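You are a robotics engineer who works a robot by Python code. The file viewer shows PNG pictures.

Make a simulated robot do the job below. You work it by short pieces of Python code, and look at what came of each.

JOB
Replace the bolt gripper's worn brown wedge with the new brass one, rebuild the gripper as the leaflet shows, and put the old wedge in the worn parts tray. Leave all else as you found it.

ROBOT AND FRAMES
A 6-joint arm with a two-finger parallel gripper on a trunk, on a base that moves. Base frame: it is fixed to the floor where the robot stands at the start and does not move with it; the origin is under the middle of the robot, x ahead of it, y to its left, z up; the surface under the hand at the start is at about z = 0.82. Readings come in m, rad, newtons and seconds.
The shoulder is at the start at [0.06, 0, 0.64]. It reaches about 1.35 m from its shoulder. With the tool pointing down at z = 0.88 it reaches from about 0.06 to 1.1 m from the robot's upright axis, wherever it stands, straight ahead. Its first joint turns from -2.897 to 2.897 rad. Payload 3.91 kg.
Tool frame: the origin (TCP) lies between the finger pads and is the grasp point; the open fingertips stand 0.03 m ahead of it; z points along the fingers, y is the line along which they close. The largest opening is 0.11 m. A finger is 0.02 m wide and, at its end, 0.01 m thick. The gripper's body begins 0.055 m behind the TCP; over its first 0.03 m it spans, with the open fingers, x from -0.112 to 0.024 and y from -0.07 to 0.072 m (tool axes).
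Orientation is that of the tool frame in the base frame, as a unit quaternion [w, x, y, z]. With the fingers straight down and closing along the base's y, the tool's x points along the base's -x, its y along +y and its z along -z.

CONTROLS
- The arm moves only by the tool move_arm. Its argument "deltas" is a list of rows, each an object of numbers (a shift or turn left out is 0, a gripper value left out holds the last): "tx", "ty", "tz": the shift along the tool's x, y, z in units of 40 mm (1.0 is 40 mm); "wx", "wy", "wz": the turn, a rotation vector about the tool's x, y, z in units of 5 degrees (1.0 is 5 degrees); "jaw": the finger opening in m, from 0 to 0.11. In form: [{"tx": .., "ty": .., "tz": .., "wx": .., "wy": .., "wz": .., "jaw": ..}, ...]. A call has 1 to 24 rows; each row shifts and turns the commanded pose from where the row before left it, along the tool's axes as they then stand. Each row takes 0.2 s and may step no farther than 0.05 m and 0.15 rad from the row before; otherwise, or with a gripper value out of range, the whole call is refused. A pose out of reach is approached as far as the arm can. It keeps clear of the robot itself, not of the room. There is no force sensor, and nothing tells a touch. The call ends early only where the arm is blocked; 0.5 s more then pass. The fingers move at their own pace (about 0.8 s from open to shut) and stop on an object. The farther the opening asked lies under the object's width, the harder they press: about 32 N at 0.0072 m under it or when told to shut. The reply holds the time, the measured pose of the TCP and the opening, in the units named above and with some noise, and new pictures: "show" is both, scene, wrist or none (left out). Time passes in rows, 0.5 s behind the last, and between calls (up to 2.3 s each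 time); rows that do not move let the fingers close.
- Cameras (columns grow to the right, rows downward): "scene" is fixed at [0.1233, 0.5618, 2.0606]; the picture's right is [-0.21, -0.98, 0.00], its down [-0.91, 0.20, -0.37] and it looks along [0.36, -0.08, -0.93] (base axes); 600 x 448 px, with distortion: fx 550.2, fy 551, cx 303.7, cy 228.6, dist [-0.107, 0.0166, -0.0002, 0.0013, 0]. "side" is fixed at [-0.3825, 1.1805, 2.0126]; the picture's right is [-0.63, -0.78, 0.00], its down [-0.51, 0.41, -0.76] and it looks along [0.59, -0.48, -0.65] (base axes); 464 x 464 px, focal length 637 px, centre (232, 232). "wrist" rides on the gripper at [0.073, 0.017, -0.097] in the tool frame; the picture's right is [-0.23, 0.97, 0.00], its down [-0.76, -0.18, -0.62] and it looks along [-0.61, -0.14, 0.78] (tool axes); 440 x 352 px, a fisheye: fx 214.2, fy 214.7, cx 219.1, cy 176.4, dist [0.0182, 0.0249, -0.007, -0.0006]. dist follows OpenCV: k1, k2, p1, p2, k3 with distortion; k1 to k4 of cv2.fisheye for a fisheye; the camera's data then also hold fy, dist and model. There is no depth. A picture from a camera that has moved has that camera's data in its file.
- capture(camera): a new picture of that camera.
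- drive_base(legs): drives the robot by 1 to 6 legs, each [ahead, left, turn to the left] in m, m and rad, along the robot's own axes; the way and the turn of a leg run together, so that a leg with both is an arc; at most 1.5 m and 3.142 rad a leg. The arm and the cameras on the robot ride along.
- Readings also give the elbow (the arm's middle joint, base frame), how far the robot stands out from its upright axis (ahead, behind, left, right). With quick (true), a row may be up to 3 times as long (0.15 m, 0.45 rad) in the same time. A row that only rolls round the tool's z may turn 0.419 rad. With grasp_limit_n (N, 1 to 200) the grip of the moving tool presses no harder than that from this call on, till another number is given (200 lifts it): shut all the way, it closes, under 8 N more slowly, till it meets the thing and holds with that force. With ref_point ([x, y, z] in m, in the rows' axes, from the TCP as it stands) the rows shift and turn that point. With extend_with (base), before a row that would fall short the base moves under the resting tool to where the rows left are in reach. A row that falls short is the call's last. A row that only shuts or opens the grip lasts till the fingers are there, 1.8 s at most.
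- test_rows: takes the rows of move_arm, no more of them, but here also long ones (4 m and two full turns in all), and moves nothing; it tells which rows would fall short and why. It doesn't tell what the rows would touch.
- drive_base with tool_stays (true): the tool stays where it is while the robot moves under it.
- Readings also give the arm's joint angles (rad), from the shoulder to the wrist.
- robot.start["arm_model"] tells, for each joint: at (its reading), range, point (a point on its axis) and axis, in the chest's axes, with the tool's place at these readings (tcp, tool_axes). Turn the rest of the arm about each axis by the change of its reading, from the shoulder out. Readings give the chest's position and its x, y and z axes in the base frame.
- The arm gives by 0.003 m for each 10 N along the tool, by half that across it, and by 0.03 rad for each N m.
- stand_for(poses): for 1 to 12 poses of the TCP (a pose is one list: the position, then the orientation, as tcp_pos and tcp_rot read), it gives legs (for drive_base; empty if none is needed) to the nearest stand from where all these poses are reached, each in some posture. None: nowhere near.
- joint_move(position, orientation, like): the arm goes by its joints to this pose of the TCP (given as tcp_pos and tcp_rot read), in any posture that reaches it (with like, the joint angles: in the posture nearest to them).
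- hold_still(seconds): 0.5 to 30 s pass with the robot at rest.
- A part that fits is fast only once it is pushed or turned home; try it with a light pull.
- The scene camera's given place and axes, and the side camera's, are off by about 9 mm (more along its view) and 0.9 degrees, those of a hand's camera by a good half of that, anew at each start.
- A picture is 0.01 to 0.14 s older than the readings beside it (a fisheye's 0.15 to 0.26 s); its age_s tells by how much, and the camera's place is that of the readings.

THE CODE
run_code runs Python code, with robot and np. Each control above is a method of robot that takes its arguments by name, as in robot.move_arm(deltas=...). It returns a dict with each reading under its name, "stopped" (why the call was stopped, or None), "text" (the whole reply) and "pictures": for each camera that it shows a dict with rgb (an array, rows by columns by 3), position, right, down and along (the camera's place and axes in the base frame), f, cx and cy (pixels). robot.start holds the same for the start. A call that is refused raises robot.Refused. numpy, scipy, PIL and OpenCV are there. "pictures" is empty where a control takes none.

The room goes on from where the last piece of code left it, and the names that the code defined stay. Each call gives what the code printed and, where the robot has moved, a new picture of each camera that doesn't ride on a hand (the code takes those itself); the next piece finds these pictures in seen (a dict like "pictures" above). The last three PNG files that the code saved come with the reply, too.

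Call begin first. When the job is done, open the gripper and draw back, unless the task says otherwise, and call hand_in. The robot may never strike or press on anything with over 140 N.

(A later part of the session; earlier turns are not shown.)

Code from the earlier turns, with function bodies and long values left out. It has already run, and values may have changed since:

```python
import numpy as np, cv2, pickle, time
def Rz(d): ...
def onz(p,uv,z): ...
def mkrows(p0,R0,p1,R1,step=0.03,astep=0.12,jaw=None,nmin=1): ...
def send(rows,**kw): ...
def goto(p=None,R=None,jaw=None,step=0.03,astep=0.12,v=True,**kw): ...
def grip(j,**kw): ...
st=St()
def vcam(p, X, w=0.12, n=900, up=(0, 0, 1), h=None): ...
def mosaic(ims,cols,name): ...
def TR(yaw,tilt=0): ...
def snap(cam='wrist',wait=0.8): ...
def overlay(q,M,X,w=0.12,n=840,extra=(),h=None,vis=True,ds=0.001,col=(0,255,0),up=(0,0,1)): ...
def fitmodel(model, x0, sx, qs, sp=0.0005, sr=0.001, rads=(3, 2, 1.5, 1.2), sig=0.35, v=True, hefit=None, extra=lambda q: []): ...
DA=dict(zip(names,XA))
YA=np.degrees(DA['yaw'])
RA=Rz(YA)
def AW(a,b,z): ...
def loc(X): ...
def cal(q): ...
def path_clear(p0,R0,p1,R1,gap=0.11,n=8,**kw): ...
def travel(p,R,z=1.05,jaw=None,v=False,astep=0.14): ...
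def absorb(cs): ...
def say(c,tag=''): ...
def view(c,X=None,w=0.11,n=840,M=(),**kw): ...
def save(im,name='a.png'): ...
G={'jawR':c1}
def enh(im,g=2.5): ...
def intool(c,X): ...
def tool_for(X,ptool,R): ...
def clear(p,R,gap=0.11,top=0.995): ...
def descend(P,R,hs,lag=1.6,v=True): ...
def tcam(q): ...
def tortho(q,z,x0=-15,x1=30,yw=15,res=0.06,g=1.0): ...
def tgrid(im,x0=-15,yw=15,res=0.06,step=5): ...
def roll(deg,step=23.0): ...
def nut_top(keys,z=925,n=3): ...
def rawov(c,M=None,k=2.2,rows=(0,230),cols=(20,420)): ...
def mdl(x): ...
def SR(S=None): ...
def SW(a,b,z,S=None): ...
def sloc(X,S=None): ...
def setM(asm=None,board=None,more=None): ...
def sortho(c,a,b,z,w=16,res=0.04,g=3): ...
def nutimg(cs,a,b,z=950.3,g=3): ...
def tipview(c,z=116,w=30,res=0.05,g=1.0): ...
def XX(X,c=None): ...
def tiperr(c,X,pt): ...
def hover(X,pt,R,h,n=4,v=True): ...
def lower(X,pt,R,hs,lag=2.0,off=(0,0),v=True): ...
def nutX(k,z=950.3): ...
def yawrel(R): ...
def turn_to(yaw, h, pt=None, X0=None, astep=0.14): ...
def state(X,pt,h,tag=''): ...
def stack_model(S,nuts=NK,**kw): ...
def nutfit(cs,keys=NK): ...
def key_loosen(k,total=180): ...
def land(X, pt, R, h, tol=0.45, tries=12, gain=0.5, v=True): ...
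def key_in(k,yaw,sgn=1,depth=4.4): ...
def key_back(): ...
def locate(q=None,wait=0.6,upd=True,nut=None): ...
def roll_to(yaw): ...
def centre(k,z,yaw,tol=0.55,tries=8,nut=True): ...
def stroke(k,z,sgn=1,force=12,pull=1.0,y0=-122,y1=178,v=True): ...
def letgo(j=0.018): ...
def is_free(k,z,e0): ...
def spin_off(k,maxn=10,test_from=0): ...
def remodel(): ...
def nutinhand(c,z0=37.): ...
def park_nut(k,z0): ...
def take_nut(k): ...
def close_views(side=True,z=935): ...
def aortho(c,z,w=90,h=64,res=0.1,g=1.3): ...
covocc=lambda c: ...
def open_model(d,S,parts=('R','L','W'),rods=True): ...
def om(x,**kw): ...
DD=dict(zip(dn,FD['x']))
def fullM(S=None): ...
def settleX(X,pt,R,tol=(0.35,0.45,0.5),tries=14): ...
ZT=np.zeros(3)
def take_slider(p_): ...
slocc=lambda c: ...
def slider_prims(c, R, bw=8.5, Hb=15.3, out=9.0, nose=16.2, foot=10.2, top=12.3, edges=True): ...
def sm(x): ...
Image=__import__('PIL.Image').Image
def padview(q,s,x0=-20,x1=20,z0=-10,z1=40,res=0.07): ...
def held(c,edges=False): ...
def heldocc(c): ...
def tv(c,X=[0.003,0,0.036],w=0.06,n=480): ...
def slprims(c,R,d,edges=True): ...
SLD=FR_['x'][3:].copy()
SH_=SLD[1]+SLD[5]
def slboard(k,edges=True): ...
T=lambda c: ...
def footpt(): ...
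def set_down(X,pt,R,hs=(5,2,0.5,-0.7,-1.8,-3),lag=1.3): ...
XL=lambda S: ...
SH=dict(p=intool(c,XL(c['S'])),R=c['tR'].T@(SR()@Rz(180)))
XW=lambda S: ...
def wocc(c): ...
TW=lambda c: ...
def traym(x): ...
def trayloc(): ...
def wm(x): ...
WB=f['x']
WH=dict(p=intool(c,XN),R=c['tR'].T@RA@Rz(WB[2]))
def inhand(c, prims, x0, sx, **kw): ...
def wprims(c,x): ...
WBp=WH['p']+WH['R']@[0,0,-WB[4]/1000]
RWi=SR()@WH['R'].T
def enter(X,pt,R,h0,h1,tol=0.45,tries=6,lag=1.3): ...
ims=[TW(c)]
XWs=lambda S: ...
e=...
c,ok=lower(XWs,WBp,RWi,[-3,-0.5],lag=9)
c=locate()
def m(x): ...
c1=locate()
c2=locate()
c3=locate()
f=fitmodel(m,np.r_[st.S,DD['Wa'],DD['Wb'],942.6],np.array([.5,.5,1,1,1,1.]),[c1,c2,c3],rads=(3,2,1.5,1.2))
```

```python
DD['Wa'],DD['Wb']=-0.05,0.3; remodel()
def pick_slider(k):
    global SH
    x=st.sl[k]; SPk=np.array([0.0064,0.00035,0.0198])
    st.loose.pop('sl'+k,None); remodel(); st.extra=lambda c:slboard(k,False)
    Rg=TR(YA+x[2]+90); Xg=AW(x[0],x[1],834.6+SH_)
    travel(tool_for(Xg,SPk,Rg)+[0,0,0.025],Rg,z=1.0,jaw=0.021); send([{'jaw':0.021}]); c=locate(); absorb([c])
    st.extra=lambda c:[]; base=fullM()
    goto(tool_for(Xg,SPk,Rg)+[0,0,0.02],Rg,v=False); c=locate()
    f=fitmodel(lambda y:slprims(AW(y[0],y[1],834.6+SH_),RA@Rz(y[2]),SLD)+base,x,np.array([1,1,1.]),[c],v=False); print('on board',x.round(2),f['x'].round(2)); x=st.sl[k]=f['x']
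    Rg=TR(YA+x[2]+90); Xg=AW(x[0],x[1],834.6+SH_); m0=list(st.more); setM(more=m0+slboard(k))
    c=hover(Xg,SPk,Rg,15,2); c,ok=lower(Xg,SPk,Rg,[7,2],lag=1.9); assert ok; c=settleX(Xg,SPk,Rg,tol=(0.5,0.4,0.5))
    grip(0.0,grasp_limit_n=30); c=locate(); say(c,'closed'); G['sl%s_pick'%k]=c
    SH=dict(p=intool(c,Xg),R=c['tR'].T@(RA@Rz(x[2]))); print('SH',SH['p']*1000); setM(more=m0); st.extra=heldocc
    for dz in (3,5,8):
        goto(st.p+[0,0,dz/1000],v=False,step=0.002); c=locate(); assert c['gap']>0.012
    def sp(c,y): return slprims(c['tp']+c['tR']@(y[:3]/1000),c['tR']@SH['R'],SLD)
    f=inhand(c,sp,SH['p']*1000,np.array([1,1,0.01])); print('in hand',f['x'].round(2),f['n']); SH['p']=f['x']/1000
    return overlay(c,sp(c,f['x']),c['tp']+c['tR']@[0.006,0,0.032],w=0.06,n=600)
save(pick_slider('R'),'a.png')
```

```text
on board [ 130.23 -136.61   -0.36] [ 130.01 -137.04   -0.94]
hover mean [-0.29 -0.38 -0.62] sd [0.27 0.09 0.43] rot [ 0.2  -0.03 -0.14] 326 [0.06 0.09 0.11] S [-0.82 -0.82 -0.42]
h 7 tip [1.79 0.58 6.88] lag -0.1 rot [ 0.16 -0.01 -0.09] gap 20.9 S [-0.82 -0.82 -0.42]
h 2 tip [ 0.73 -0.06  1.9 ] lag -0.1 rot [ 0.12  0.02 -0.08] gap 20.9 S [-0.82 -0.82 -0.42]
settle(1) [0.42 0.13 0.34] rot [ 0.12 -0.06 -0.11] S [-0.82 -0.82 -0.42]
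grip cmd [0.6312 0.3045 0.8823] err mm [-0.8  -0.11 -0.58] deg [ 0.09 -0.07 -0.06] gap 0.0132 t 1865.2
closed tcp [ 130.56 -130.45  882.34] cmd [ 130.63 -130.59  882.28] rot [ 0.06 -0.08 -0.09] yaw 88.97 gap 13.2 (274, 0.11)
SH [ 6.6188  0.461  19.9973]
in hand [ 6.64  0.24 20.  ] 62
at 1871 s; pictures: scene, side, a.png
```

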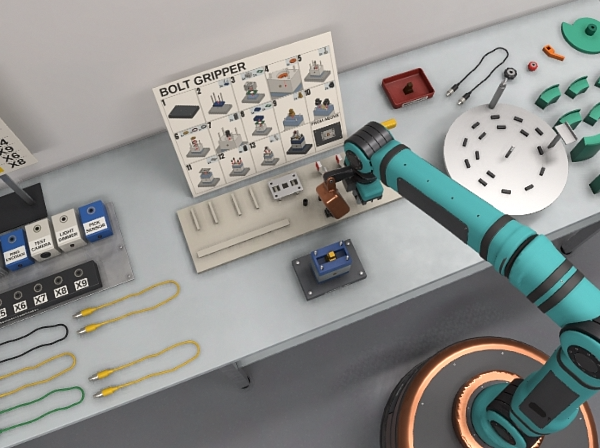

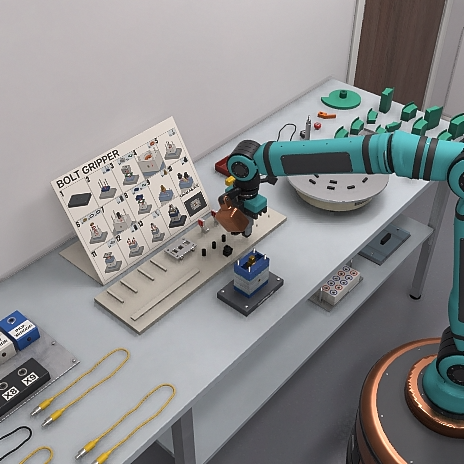

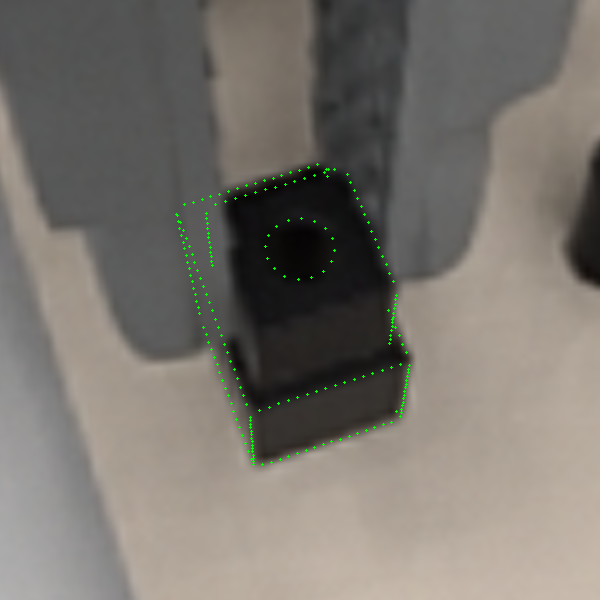

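```python
def put_slider(k,bseat):
    s=-1 if k=='R' else 1; fp=footpt(); R=SR()@Rz(0 if k=='R' else 180)@SH['R'].T
    X=lambda S:SW(0,s*22.8,911.05,S)
    goto(np.r_[st.p[:2],1.0],v=False,step=0.010); assert st.last['finger_gap']>0.012
    goto(np.r_[tool_for(X(st.S),fp,R)[:2],1.0],R,v=False,step=0.014); c=locate(); say(c); absorb([c]); assert c['gap']>0.012
    goto(tool_for(X(st.S),fp,R)+[0,0,0.034],R,v=False,step=0.005); c=locate(); say(c); absorb([c])
    c=hover(X,fp,R,21,2); ims=[T(c)]
    c,ok=enter(X,fp,R,17.3,13.8,tol=0.5); ims.append(T(c))
    if ok:
        X=lambda S:SW(0,bseat,911.05,S); st.X0=X(st.S)
        c,ok=lower(X,fp,R,[9,5],lag=1.6)
    if ok:
        for i in range(6):
            goto(tool_for(st.X0,fp,R)+[0,0,0.0025],R,v=False,step=0.003)
            c,_=lower(X,fp,R,[-0.8],lag=2); e=tiperr(c,X,fp)
            if abs(e[0])<0.45 and abs(e[1])<0.45 and e[2]<0.6: break
            st.p=st.p+RA@(e*[0.4,0.4,0])/1000
        ims.append(T(c)); DD[k+'sa'],DD[k+'sb']=e[0],bseat+e[1]
    mosaic(ims,3,'a.png'); return ok,X,fp,R
ok,X_,fp_,R_=put_slider('R',-23.1); print(ok)
```

```text
tcp [ -1.69 -17.84 997.41] cmd [  -0.72  -17.   1000.  ] rot [-0.12  0.15 -0.04] yaw 89.44 gap 13.2 (701, 0.13)
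 tcp [ -0.79 -16.   993.37] cmd [ -0.64 -16.89 992.79] rot [ 0.17 -0.45 -0.06] yaw 89.42 gap 13.2 (703, 0.13)
hover mean [ 1.22 -0.14  0.37] sd [0.26 0.03 0.01] rot [-0.18  0.32 -0.04] 668 [0.07 0.12 0.14] S [-0.59 -0.73 -0.25]
land(1) [-0.23 -0.36  0.58]
h 13.8 tip [-0.45 -0.12 16.01] lag 2.2 rot [-0.25  0.22 -0.04] gap 13.2 S [-0.77 -0.69 -0.72]
land(1) [-0.27  0.24  1.65]
h 13.8 tip [-0.42  0.47 16.03] lag 2.2 rot [-0.23  0.24 -0.06] gap 13.2 S [-0.81 -0.55 -0.7 ]
land(2) [-0.03 -0.33  0.3 ]
h 13.8 tip [ 0.3  -1.43 16.06] lag 2.3 rot [-0.35  0.25 -0.03] gap 13.2 S [-0.56 -0.65 -0.71]
land(4) [-0.32 -0.21 -0.75]
h 13.8 tip [ 0.4  -0.37 13.86] lag 0.1 rot [-0.28  0.25 -0.05] gap 13.2 S [-0.63 -0.53 -0.73]
h 9 tip [0.05 0.45 9.31] lag 0.3 rot [-0.27  0.22 -0.03] gap 13.2 S [-0.69 -0.58 -0.52]
h 5 tip [-0.13  0.77  5.3 ] lag 0.3 rot [-0.24  0.28 -0.06] gap 13.2 S [-0.6  -0.64 -0.45]
h -0.8 tip [0.5  0.43 0.26] lag 1.1 rot [-0.26  0.34 -0.03] gap 13.2 S [-0.36 -0.7  -0.22]
h -0.8 tip [-0.4   0.44  0.76] lag 1.6 rot [-0.27  0.27 -0.05] gap 13.2 S [-0.33 -0.71 -0.3 ]
h -0.8 tip [-0.53 -0.06  0.33] lag 1.1 rot [-0.22  0.24 -0.04] gap 13.2 S [-0.26 -0.71 -0.51]
h -0.8 tip [0.16 0.09 0.72] lag 1.5 rot [-0.24  0.23 -0.05] gap 13.2 S [-0.32 -0.8  -0.49]
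h -0.8 tip [-0.21  0.67  0.16] lag 1.0 rot [-0.25  0.23 -0.06] gap 13.2 S [-0.31 -0.75 -0.55]
h -0.8 tip [0.43 0.33 0.33] lag 1.1 rot [-0.29  0.35 -0.04] gap 13.2 S [-0.16 -0.62 -0.33]
True
at 1914 s; pictures: scene, side, a.png
```

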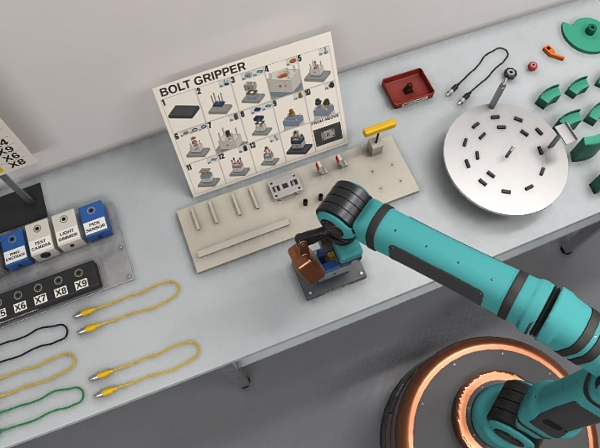

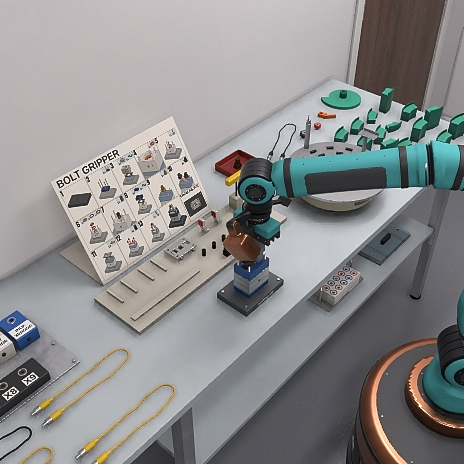

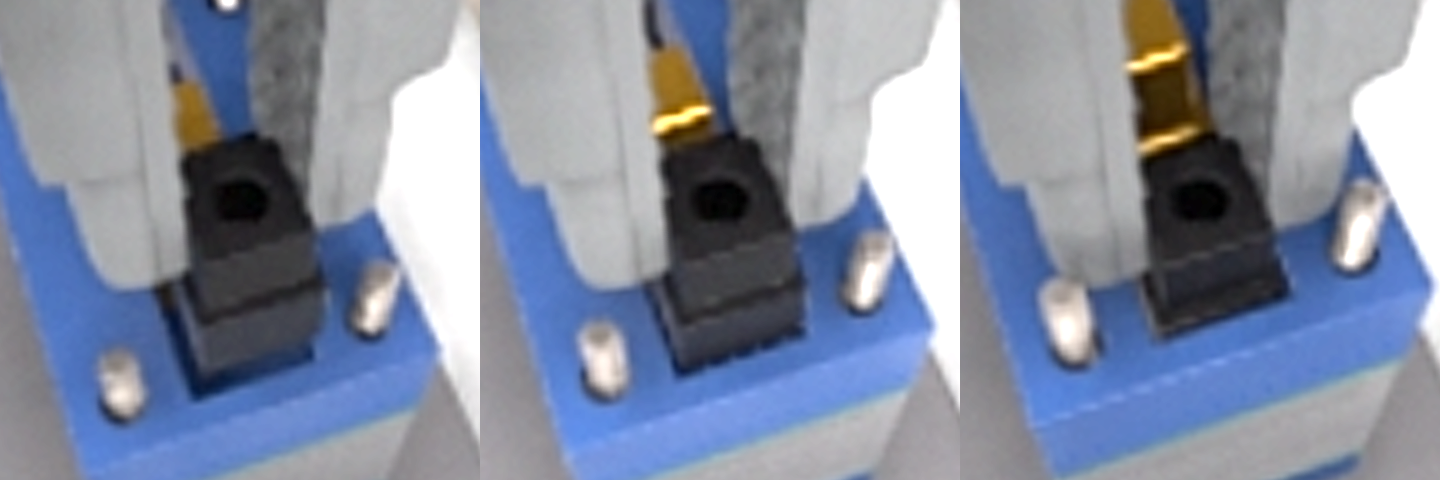

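```python
def release_slider(k,X,fp,R):
    c,_=lower(X,fp,R,[-2.5,-0.3],lag=9)
    letgo(0.019); st.extra=lambda c:[]; st.parts.append(k); remodel()
    goto(st.p+[0,0,0.02],v=False,step=0.004); send([{'jaw':0.06}]); c1=locate(); goto(st.p+R@[-0.03,0.01,0],v=False); c2=locate()
    def m(x):
        d=dict(DD); d.update({k+'sa':x[3],k+'sb':x[4],'bz':x[5]}); return open_model(d,x[:3],st.parts)+st.BM
    f=fitmodel(m,np.r_[st.S,DD[k+'sa'],DD[k+'sb'],938.75],np.array([.5,.5,1,1,1,1.]),[c1,c2],rads=(3,2,1.5,1.2)); print(f['x'].round(2))
    DD[k+'sa'],DD[k+'sb']=f['x'][3:5]; st.S=f['x'][:3]; remodel()
    return enh(view(c2,X=AW(0,0,930),w=0.09,n=600),1.3)
im0=release_slider('R',X_,fp_,R_)
im1=pick_slider('L'); mosaic([im0,im1],2,'a.png')
```

```text
h -2.5 tip [ 0.17 -0.05  0.28] lag 2.8 rot [-0.13  0.2  -0.03] gap 13.2 S [-0.15 -0.78 -0.37]
h -0.3 tip [-0.1   0.03  0.59] lag 0.9 rot [-0.3   0.28 -0.06] gap 13.2 S [-0.15 -0.71 -0.49]
n 1903 mad px 0.14
[ -0.29  -0.87   0.16  -0.15 -23.07 938.91]
on board [ 129.64  -55.22 -180.35] [ 129.81  -54.58 -180.64]
hover mean [-0.84 -0.57  0.19] sd [0.16 0.05 0.01] rot [-0.1  -0.25 -0.25] 331 [0.06 0.08 0.07] S [-0.29 -0.87  0.16]
h 7 tip [-0.22  0.51  7.02] lag 0.0 rot [-0.09 -0.2  -0.24] gap 21.4 S [-0.29 -0.87  0.16]
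h 2 tip [-0.36  0.35  1.23] lag -0.8 rot [-0.11 -0.23 -0.24] gap 21.4 S [-0.29 -0.87  0.16]
settle(5) [0.23 0.07 0.08] rot [-0.12 -0.25 -0.22] S [-0.29 -0.87  0.16]
grip cmd [0.6187 0.373  0.8822] err mm [-0.25 -0.12 -0.47] deg [-0.06 -0.25 -0.36] gap 0.0134 t 1942.9
closed tcp [129.32 -60.78 882.12] cmd [129.48 -60.95 882.17] rot [-0.19 -0.24 -0.24] yaw -90.88 gap 13.4 (260, 0.1)
SH [ 6.2709  0.3086 19.7567]
in hand [ 6.28  0.27 19.76] 59
at 1948 s; pictures: scene, side, a.png
```

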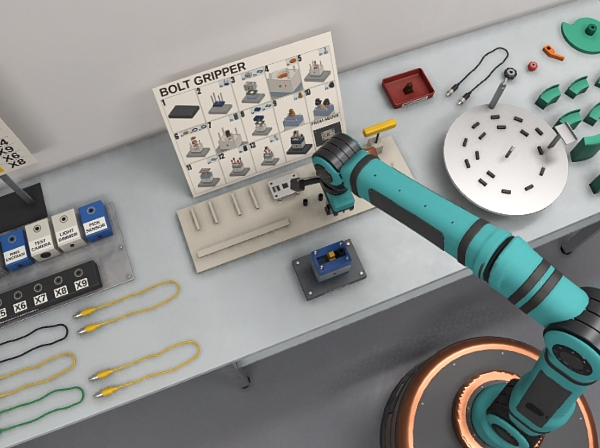

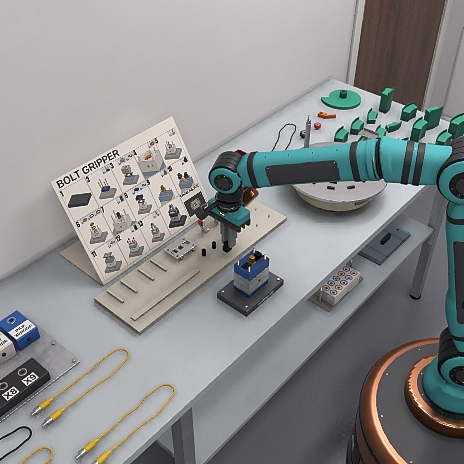

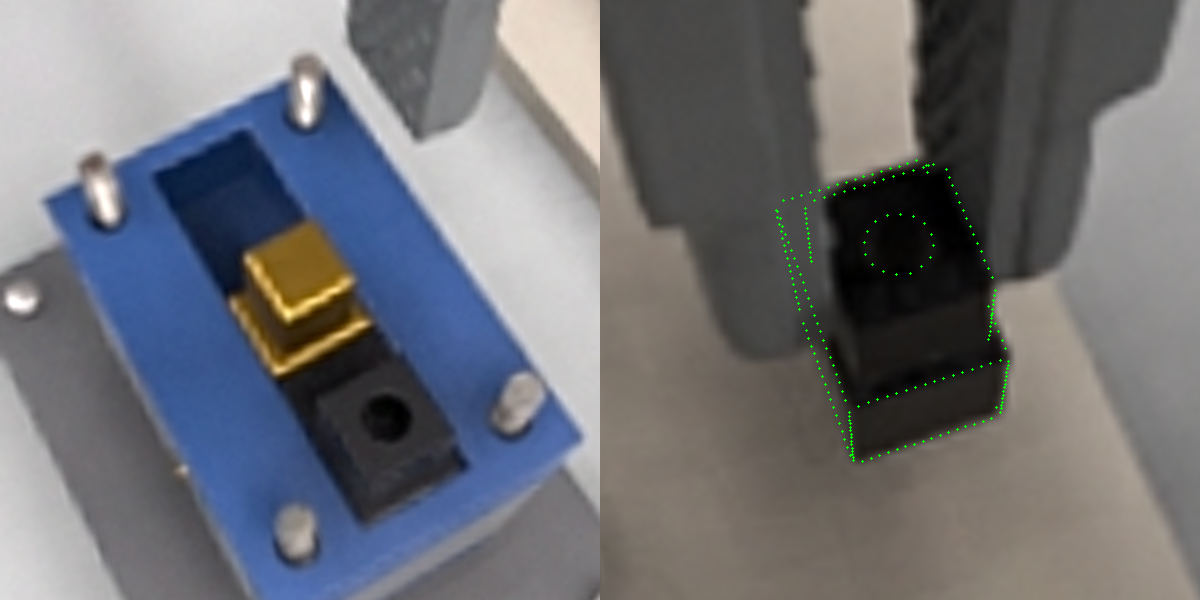

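```python
ok,X_,fp_,R_=put_slider('L',23.3); print(ok)
```

```text
tcp [  -1.64   14.97 1000.87] cmd [  -0.71   15.72 1000.  ] rot [ 0.1  -0.2  -0.08] yaw -90.16 gap 0.1 (604, 0.18)
Traceback (most recent call last):
  File "code120", line 1, in <module>
    ok,X_,fp_,R_=put_slider('L',23.3); print(ok)
                 ~~~~~~~~~~^^^^^^^^^^
  File "code118", line 5, in put_slider
    goto(np.r_[tool_for(X(st.S),fp,R)[:2],1.0],R,v=False,step=0.014); c=locate(); say(c); absorb([c]); assert c['gap']>0.012
                                                                                                              ^^^^^^^^^^^^^^
AssertionError
at 1954 s; pictures: scene, side
```

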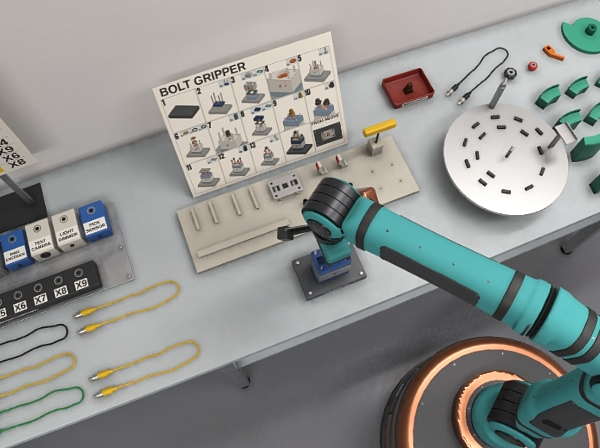

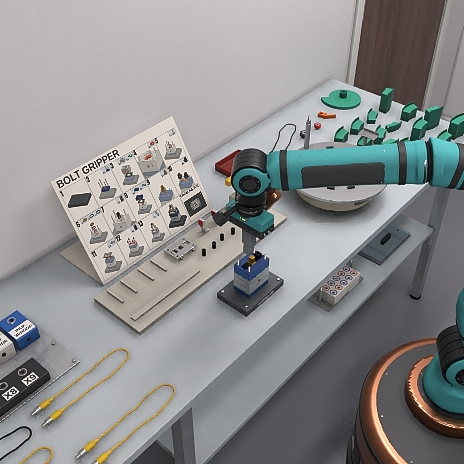

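```python
st.extra=lambda c:[]
Image.fromarray(st.pics[-1]['rgb']).resize((880,704),Image.BICUBIC).save('a.png')
goto(st.p+[0,0,0.06],v=False,jaw=0.09); send([{'jaw':0.11}],grasp_limit_n=200)
travel(AW(40,0,1080),TR(YA),z=1.06); q=cal(snap())
Image.fromarray(q['rgb']).resize((1320,1056),Image.BICUBIC).save('b.png')
```

```text
at 1959 s; pictures: scene, side, a.png, b.png
```

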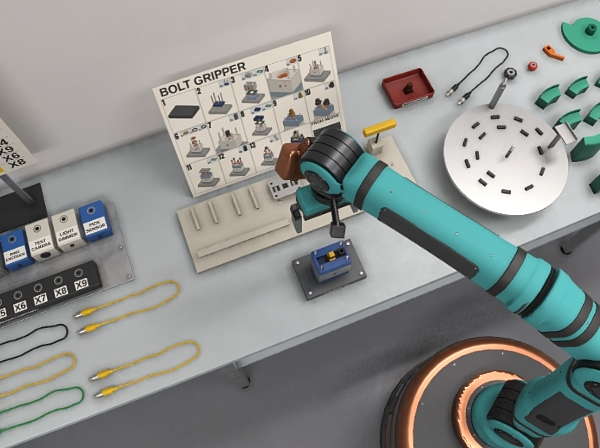

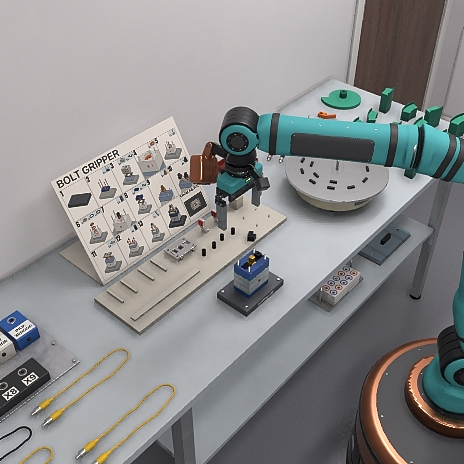

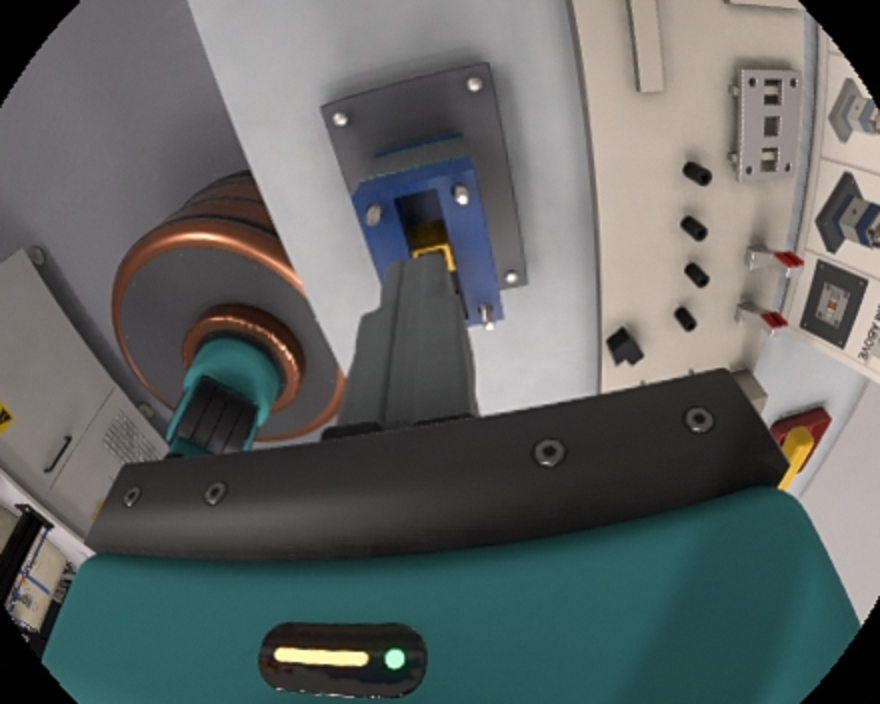

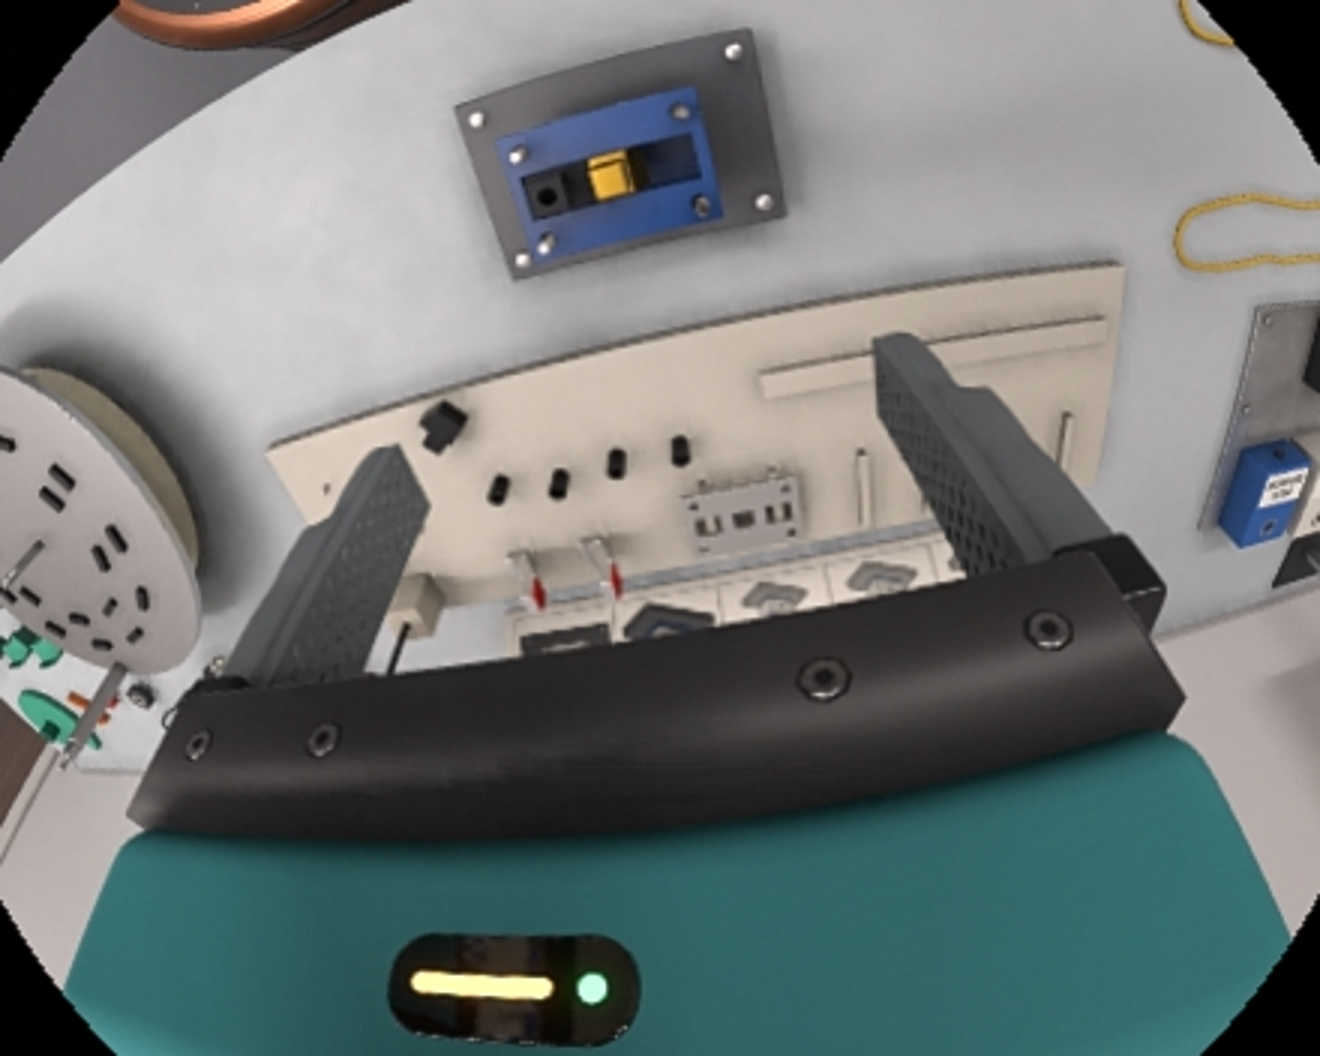

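```python
print(loc(onz(q,np.array([443,425])/3,0.843)))
LV_=[]
for yaw,tilt,p_ in ((0,20,(110,-150,915)),(45,0,(125,-150,905)),(90,0,(125,-150,905)),(-60,0,(125,-150,905))):
    R=TR(YA+yaw,tilt); cl=clear(AW(*p_),R,0.11); print(cl)
    if min(cl.values())<0.012: continue
    travel(AW(*p_),R,z=0.99); LV_.append(locate()); say(LV_[-1])
goto(st.p+[0,0,0.06],v=False)
mosaic([enh(view(c,X=AW(125,-155,842),w=0.08,n=600),1.8) for c in LV_],2,'a.png')
```

```text
[[ 121.81 -144.8   843.  ]]
{'table': 0.048, 'asm': 0.056, 'leaf': 0.144, 'key': 0.063, 'turn': 0.096}
 tcp [ 109.15 -152.26  912.32] cmd [ 110. -150.  915.] rot [-0.14  0.01 -0.14] yaw -0.09 gap 109.7 (676, 0.11)
{'table': 0.04, 'asm': 0.074, 'leaf': 0.106, 'key': 0.047, 'turn': 0.121}
 tcp [ 123.78 -149.46  903.69] cmd [ 125. -150.  905.] rot [-0.04  0.01 -0.2 ] yaw 44.80 gap 109.7 (341, 0.08)
{'table': 0.04, 'asm': 0.015, 'leaf': 0.111, 'key': 0.044, 'turn': 0.105}
 tcp [ 126.11 -149.72  901.99] cmd [ 125. -150.  905.] rot [ 0.21 -0.1  -0.25] yaw 89.75 gap 109.7 (200, 0.09)
{'table': 0.04, 'asm': 0.068, 'leaf': 0.095, 'key': 0.004, 'turn': 0.067}
at 1971 s; pictures: scene, side, a.png
```

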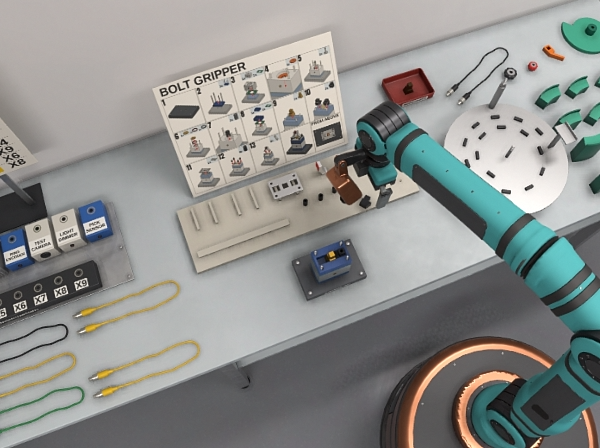

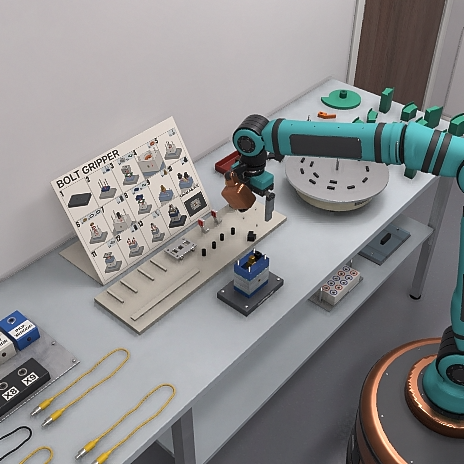

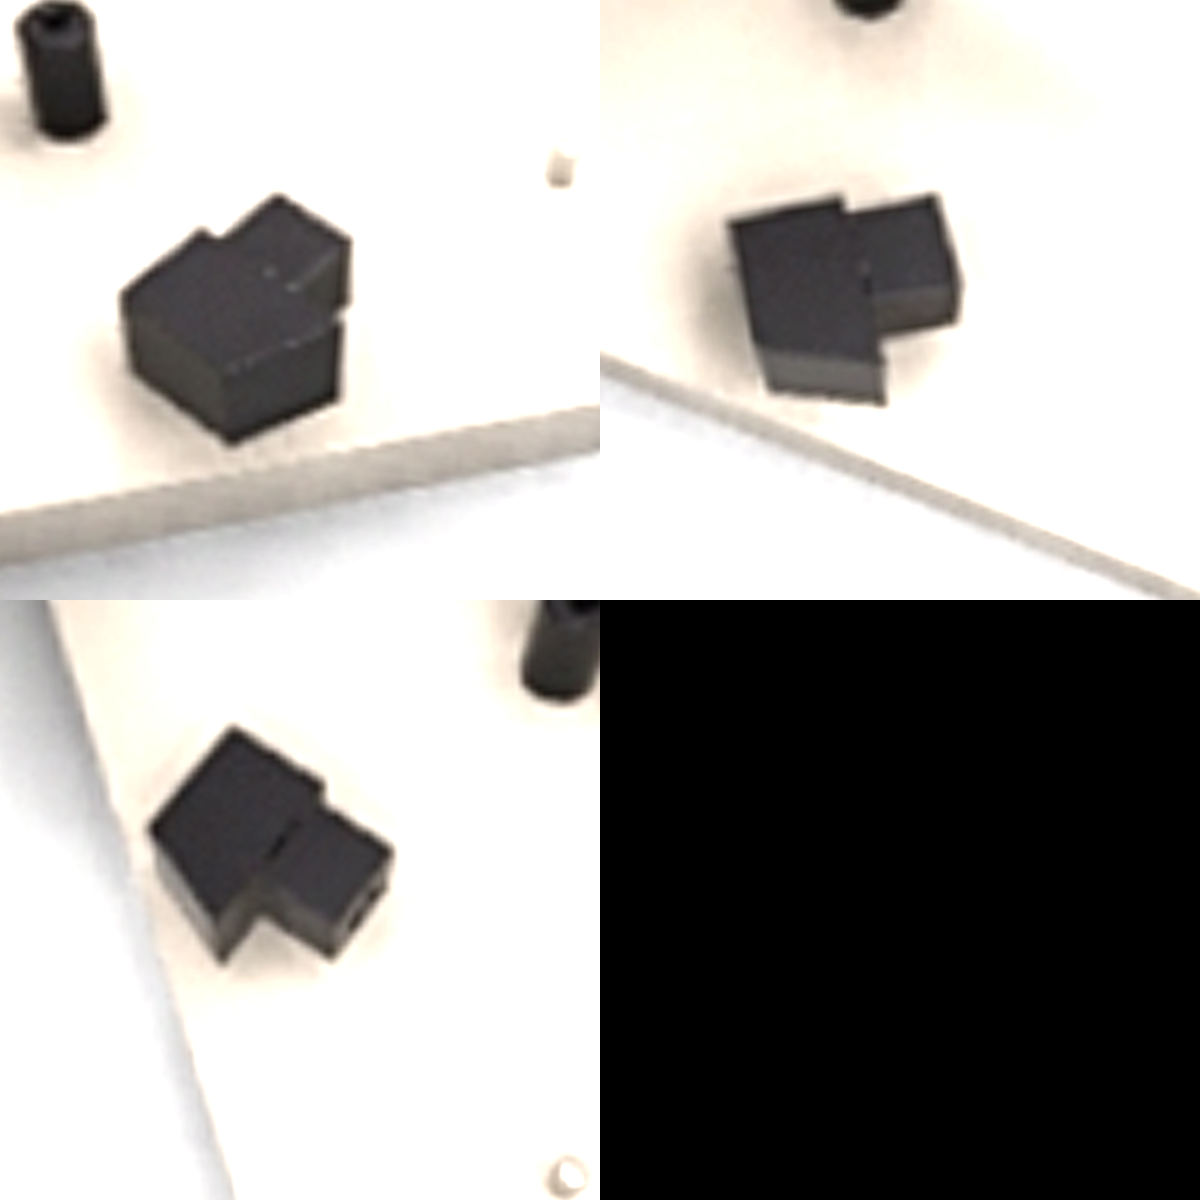

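```python
M0=np.array([[0,0,1],[0,-1,0],[1,0,0]],float)
def lying(x,zb=834.6,edges=True): return slprims(AW(x[0],x[1],zb+SLD[0]),RA@Rz(x[2])@M0,SLD,edges)
p1=loc(onz(vcam(LV_[2],AW(125,-155,842),w=0.08,n=600),np.array([392,852-600.]),0.8498)).ravel(); p2=loc(onz(vcam(LV_[2],AW(125,-155,842),w=0.08,n=600),np.array([337,928-600.]),0.8498)).ravel()
m_=(p1+p2)/2; d=p2-p1; psi=np.degrees(np.arctan2(d[1],d[0]))+90; print(m_,psi)
base=fullM()
f=fitmodel(lambda x:lying(x)+base,np.array([m_[0],m_[1],(psi+180)%360-180]),np.array([2,2,5.]),LV_,rads=(5,4,3,2,1.5,1.2)); LY=f['x']; print(LY)
mosaic([overlay(c,lying(LY),AW(125,-150,842),w=0.06,n=500) for c in f['cams']],3,'a.png')
print(DA); 
for uv in ((0,262),(200,122),(400,10)): print('table edge',loc(onz(q,np.array(uv)/3,0.82)).round(0))
print(loc(np.array([.64,-.05,.9])))
```

```text
[ 132.27 -159.43  849.8 ] -53.112096138685644
n 1486 mad px 0.11
[ 132.4372 -159.0808  -53.7083]
{'cx': np.float64(0.4809361084917575), 'cy': np.float64(0.4119195316621335), 'yaw': np.float64(0.16466767050389844), 'pa': np.float64(0.04976351551240163), 'pb': np.float64(0.07461032334099671), 'zp': np.float64(0.8404748463389563), 'ha': np.float64(0.025530114747675435), 'hb': np.float64(0.03768115319037776), 'z1': np.float64(0.8551866497209782), 'z2': np.float64(0.9006366761216165), 'z3': np.float64(0.9259287689632656), 'z4': np.float64(0.9312439501196637), 'na': np.float64(0.01790749824247878), 'nb': np.float64(0.029887821269989352), 'nr': np.float64(0.005689609219265729), 'zn': np.float64(0.9502054812061976), 'jw': np.float64(0.007777671303916515), 'j0': np.float64(0.006694789445401532), 'j1': np.float64(0.014164978625842107), 'zj': np.float64(0.989731749814771)}
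table edge [[-112. -455.  820.]]
table edge [[-106. -228.  820.]]
table edge [[-110.  -89.  820.]]
[  81.19 -481.75  900.  ]
at 1971 s; pictures: a.png
```

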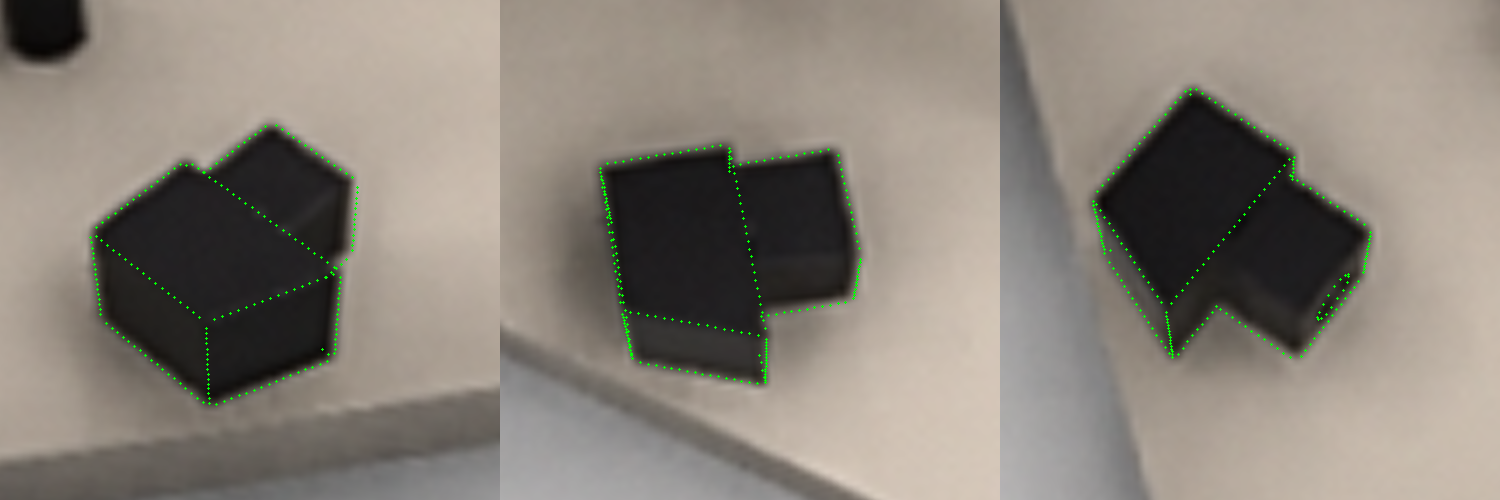

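```python
for uv in ((1178,237),(1180,5)): print('cable',loc(onz(q,np.array(uv)/3,0.823)).round(0))
Rl=RA@Rz(LY[2])@M0; Xl=AW(LY[0],LY[1],834.6+SLD[0])
Rg=TR(YA+LY[2]+90); Pg=Xl+Rl@[0,0,-SH_/2000]; Pg[2]=0.8676
print(loc(Pg),clear(Pg,Rg,0.037))
m0=list(st.more); setM(more=m0+lying(LY)); st.extra=lambda c:[]
travel(Pg+[0,0,0.03],Rg,z=0.97,jaw=0.037); send([{'jaw':0.037}])
c=hover(Pg,ZT,Rg,18,2); c,ok=lower(Pg,ZT,Rg,[10,4,1.5],lag=2.0); assert ok; c=settleX(Pg,ZT,Rg,tol=(0.7,0.7,0.7))
ims=[tv(c,X=[0,0,0.028],w=0.07)]
grip(0.0,grasp_limit_n=20); c=locate(); say(c,'closed'); ims.append(tv(c,X=[0,0,0.028],w=0.07))
SH=dict(p=intool(c,Xl),R=c['tR'].T@Rl); print(SH['p']*1000); setM(more=m0); st.extra=heldocc
goto(st.p+[0,0,0.005],v=False,step=0.002); c=locate(); say(c,'up'); ims.append(tv(c,X=[0,0,0.028],w=0.07))
mosaic(ims,3,'a.png')
```

```text
cable [[ 93. 345. 823.]]
cable [[-55. 342. 823.]]
[ 124.23 -147.9   867.6 ] {'table': 0.003, 'asm': 0.072, 'leaf': 0.077, 'key': 0.053, 'turn': 0.107}
hover mean [ 0.25  0.4  -0.28] sd [0.3  0.27 0.45] rot [ 0.34 -0.1  -0.04] 463 [0.06 0.06 0.11] S [-0.34 -1.07  0.41]
h 10 tip [ 0.14 -0.11 10.39] lag 0.4 rot [ 0.31 -0.12 -0.05] gap 37.3 S [-0.34 -1.07  0.41]
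h 4 tip [-0.52  0.14  4.34] lag 0.3 rot [ 0.31 -0.05 -0.03] gap 37.3 S [-0.34 -1.07  0.41]
h 1.5 tip [-0.39  0.12  1.6 ] lag 0.1 rot [ 0.29  0.   -0.05] gap 37.3 S [-0.34 -1.07  0.41]
settle(1) [-0.65  0.2  -0.01] rot [ 0.33 -0.04 -0.04] S [-0.34 -1.07  0.41]
grip cmd [0.6275 0.2864 0.8676] err mm [-0.16  0.98 -1.8 ] deg [ 0.   -0.    0.07] gap 0.0275 t 1983.4
closed tcp [ 124.25 -148.08  867.64] cmd [ 123.97 -147.82  867.6 ] rot [ 0.19 -0.03 -0.05] yaw 36.24 gap 27.5 (385, 0.13)
[ -0.0382 -13.7721  24.7005]
up tcp [ 123.52 -147.5   872.77] cmd [ 123.97 -147.82  872.6 ] rot [ 0.16  0.06 -0.08] yaw 36.22 gap 27.5 (326, 0.07)
at 1986 s; pictures: scene, side, a.png
```

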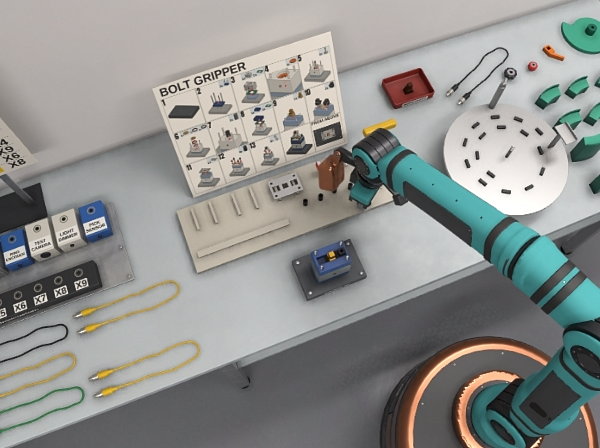

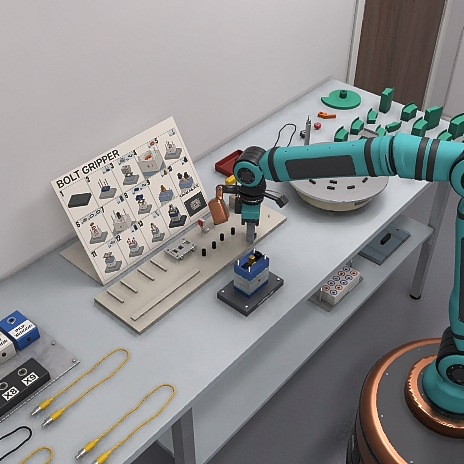

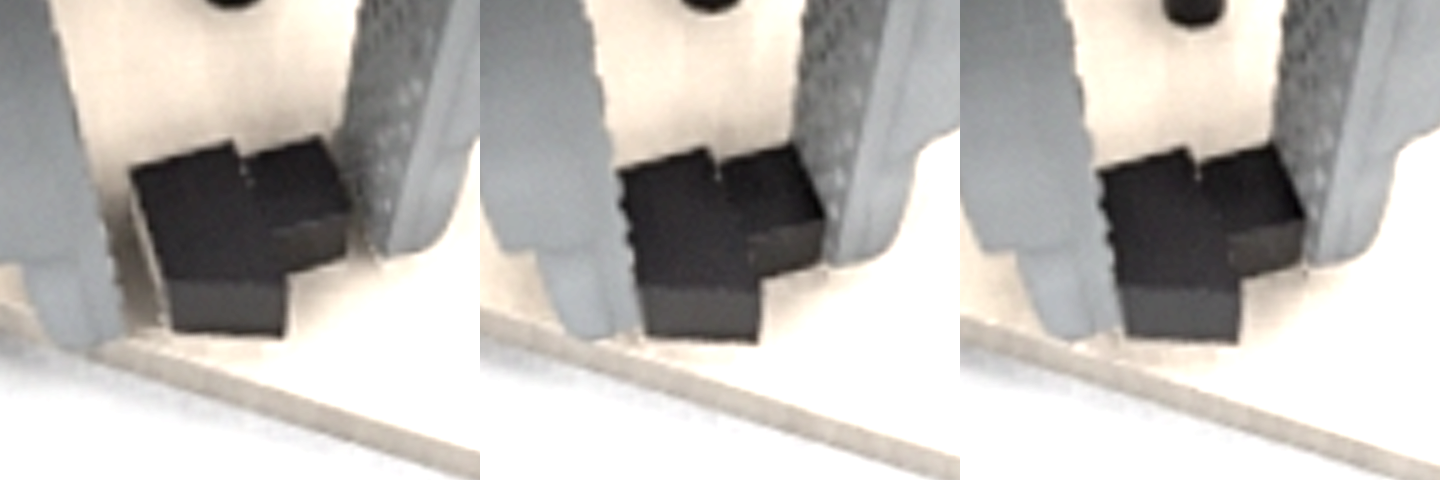

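```python
R90=TR(YA-90); way=[(AW(114,-100,875),Rg),(AW(114,120,875),Rg),(AW(60,225,875),Rg),(AW(55,225,863),Rg),(AW(55,225,863),TR(YA-30)),(AW(55,225,863),R90)]
p_,R_=st.p,st.R; rows=[]
for P,R in way:
    print({k:v for k,v in path_clear(p_,R_,P,R,0.028,n=14).items() if k in('asm','leaf','key')}); rows+=mkrows(p_,R_,P,R,step=1,astep=3); p_,R_=P,R
print(robot.test_rows(deltas=rows)['text'])
```

```text
{'asm': 0.029, 'leaf': 0.08, 'key': 0.053}
{'asm': 0.004, 'leaf': 0.09, 'key': 0.075}
{'asm': 0.028, 'leaf': 0.09, 'key': 0.252}
{'asm': 0.113, 'leaf': 0.142, 'key': 0.37}
{'asm': 0.11, 'leaf': 0.101, 'key': 0.328}
{'asm': 0.043, 'leaf': 0.101, 'key': 0.284}
every row is in reach
at 1986 s; pictures: scene, side
```

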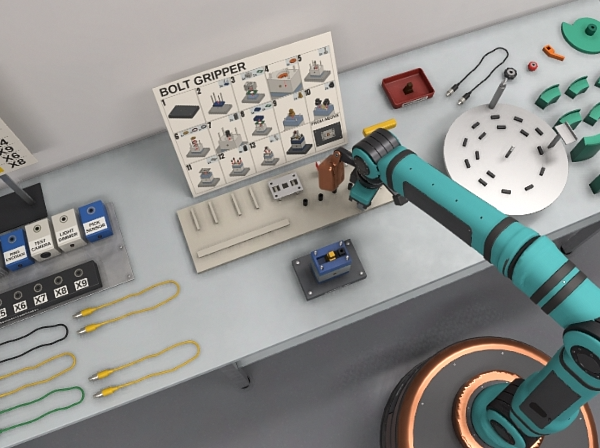

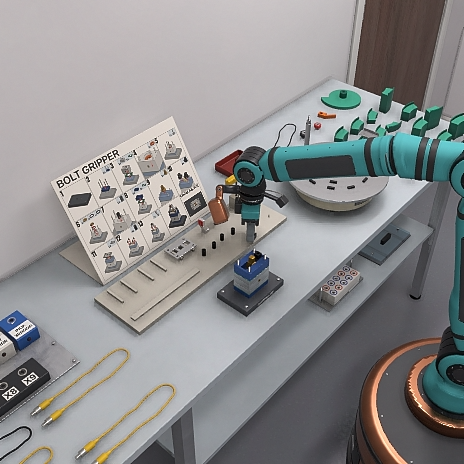

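```python
for P,R in way:
    goto(P,R,v=False,step=0.012,astep=0.09); c=locate(); say(c); absorb([c])
    assert c['gap']>0.025
print(loc(c['tp']+c['tR']@SH['p']), np.round(RA.T@c['tR']@SH['R'],2))
Image.fromarray(c['rgb']).resize((880,704),Image.BICUBIC).save('a.png')
```

```text
tcp [115.13 -99.91 875.75] cmd [ 114. -100.  875.] rot [0.26 0.05 0.02] yaw 36.32 gap 27.5 (435, 0.11)
 tcp [111.48 120.05 874.37] cmd [114. 120. 875.] rot [ 0.27  0.09 -0.06] yaw 36.24 gap 27.5 (280, 0.16)
 tcp [ 63.21 225.15 874.3 ] cmd [ 60. 225. 875.] rot [-0.51 -0.16 -0.04] yaw 36.25 gap 27.5 (354, 0.14)
 tcp [ 54.6  225.36 861.94] cmd [ 55. 225. 863.] rot [ 0.07  0.16 -0.04] yaw 36.25 gap 27.5 (288, 0.13)
 tcp [ 54.22 225.53 863.99] cmd [ 55. 225. 863.] rot [-0.26 -0.1  -0.03] yaw -30.03 gap 27.5 (115, 0.08)
 tcp [ 56.57 225.75 861.9 ] cmd [ 55. 225. 863.] rot [-0.14  0.26  0.09] yaw -89.91 gap 27.5 (142, 0.17)
[ 42.69 225.63 837.27] [[ 0.01 -0.   -1.  ]
 [ 0.    1.   -0.  ]
 [ 1.   -0.    0.01]]
at 2004 s; pictures: scene, side, a.png
```

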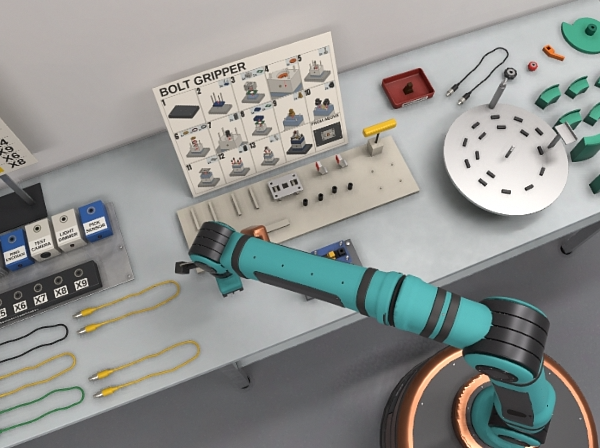

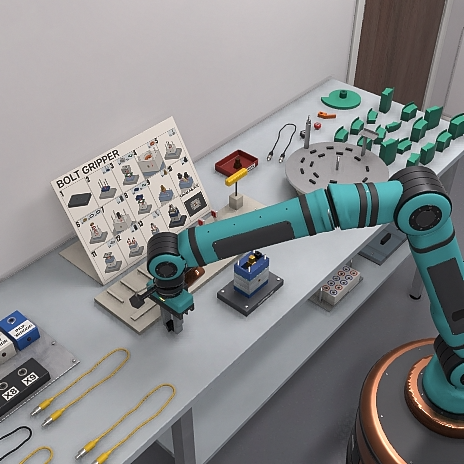

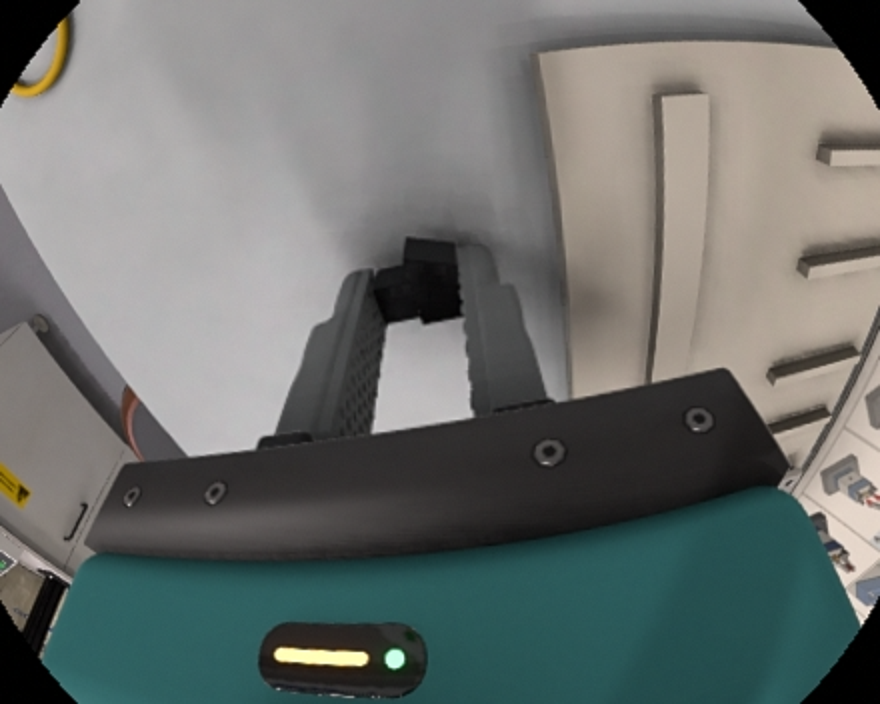

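```python
zs=[]
for z in (858,856,854.5,853,851.8,850.6,849.4):
    goto(AW(55,225,z),R90,v=False,step=0.002); c=locate(); zt=loc(c['tp'])[2]; print(z,loc(c['tp']).round(2),'read %.2f'%(st.last['tcp_pos'][2]*1000))
    if zs and zs[-1]-zt<0.3 and z<854.6: break
    zs.append(zt)
goto(AW(55,225,z+max(0,zt-z-0.8)),R90,v=False,step=0.002); c=locate(); say(c)
Pb=loc(c['tp']+c['tR']@SH['p']); ZTAB=Pb[2]-SLD[0]; print(Pb,ZTAB)
letgo(0.036); st.extra=lambda c:[]; goto(st.p+[0,0,0.03],v=False,step=0.005); c=locate()
base=fullM(); f=fitmodel(lambda x:lying(x,ZTAB)+base,np.array([Pb[0],Pb[1],180.]),np.array([1,1,2.]),[c],rads=(3,2,1.5,1.2)); LY=f['x']; print(LY)
save(overlay(f['cams'][0],lying(LY,ZTAB),AW(55,225,828),w=0.06,n=500),'a.png')
```

```text
858 [ 53.82 225.29 857.88] read 857.40
856 [ 53.43 226.5  856.18] read 855.20
854.5 [ 53.86 224.85 854.13] read 852.90
853 [ 54.17 225.05 853.7 ] read 852.30
851.8 [ 54.11 225.11 853.63] read 852.20
 tcp [ 53.97 225.26 853.66] cmd [ 55.   225.   852.83] rot [-0.01 -0.42 -0.02] yaw -90.02 gap 27.5 (130, 0.17)
[ 40.38 225.22 828.86] 820.5537559644996
n 306 mad px 0.16
[ 40.8142 227.2801 180.3167]
at 2014 s; pictures: scene, side, a.png
```

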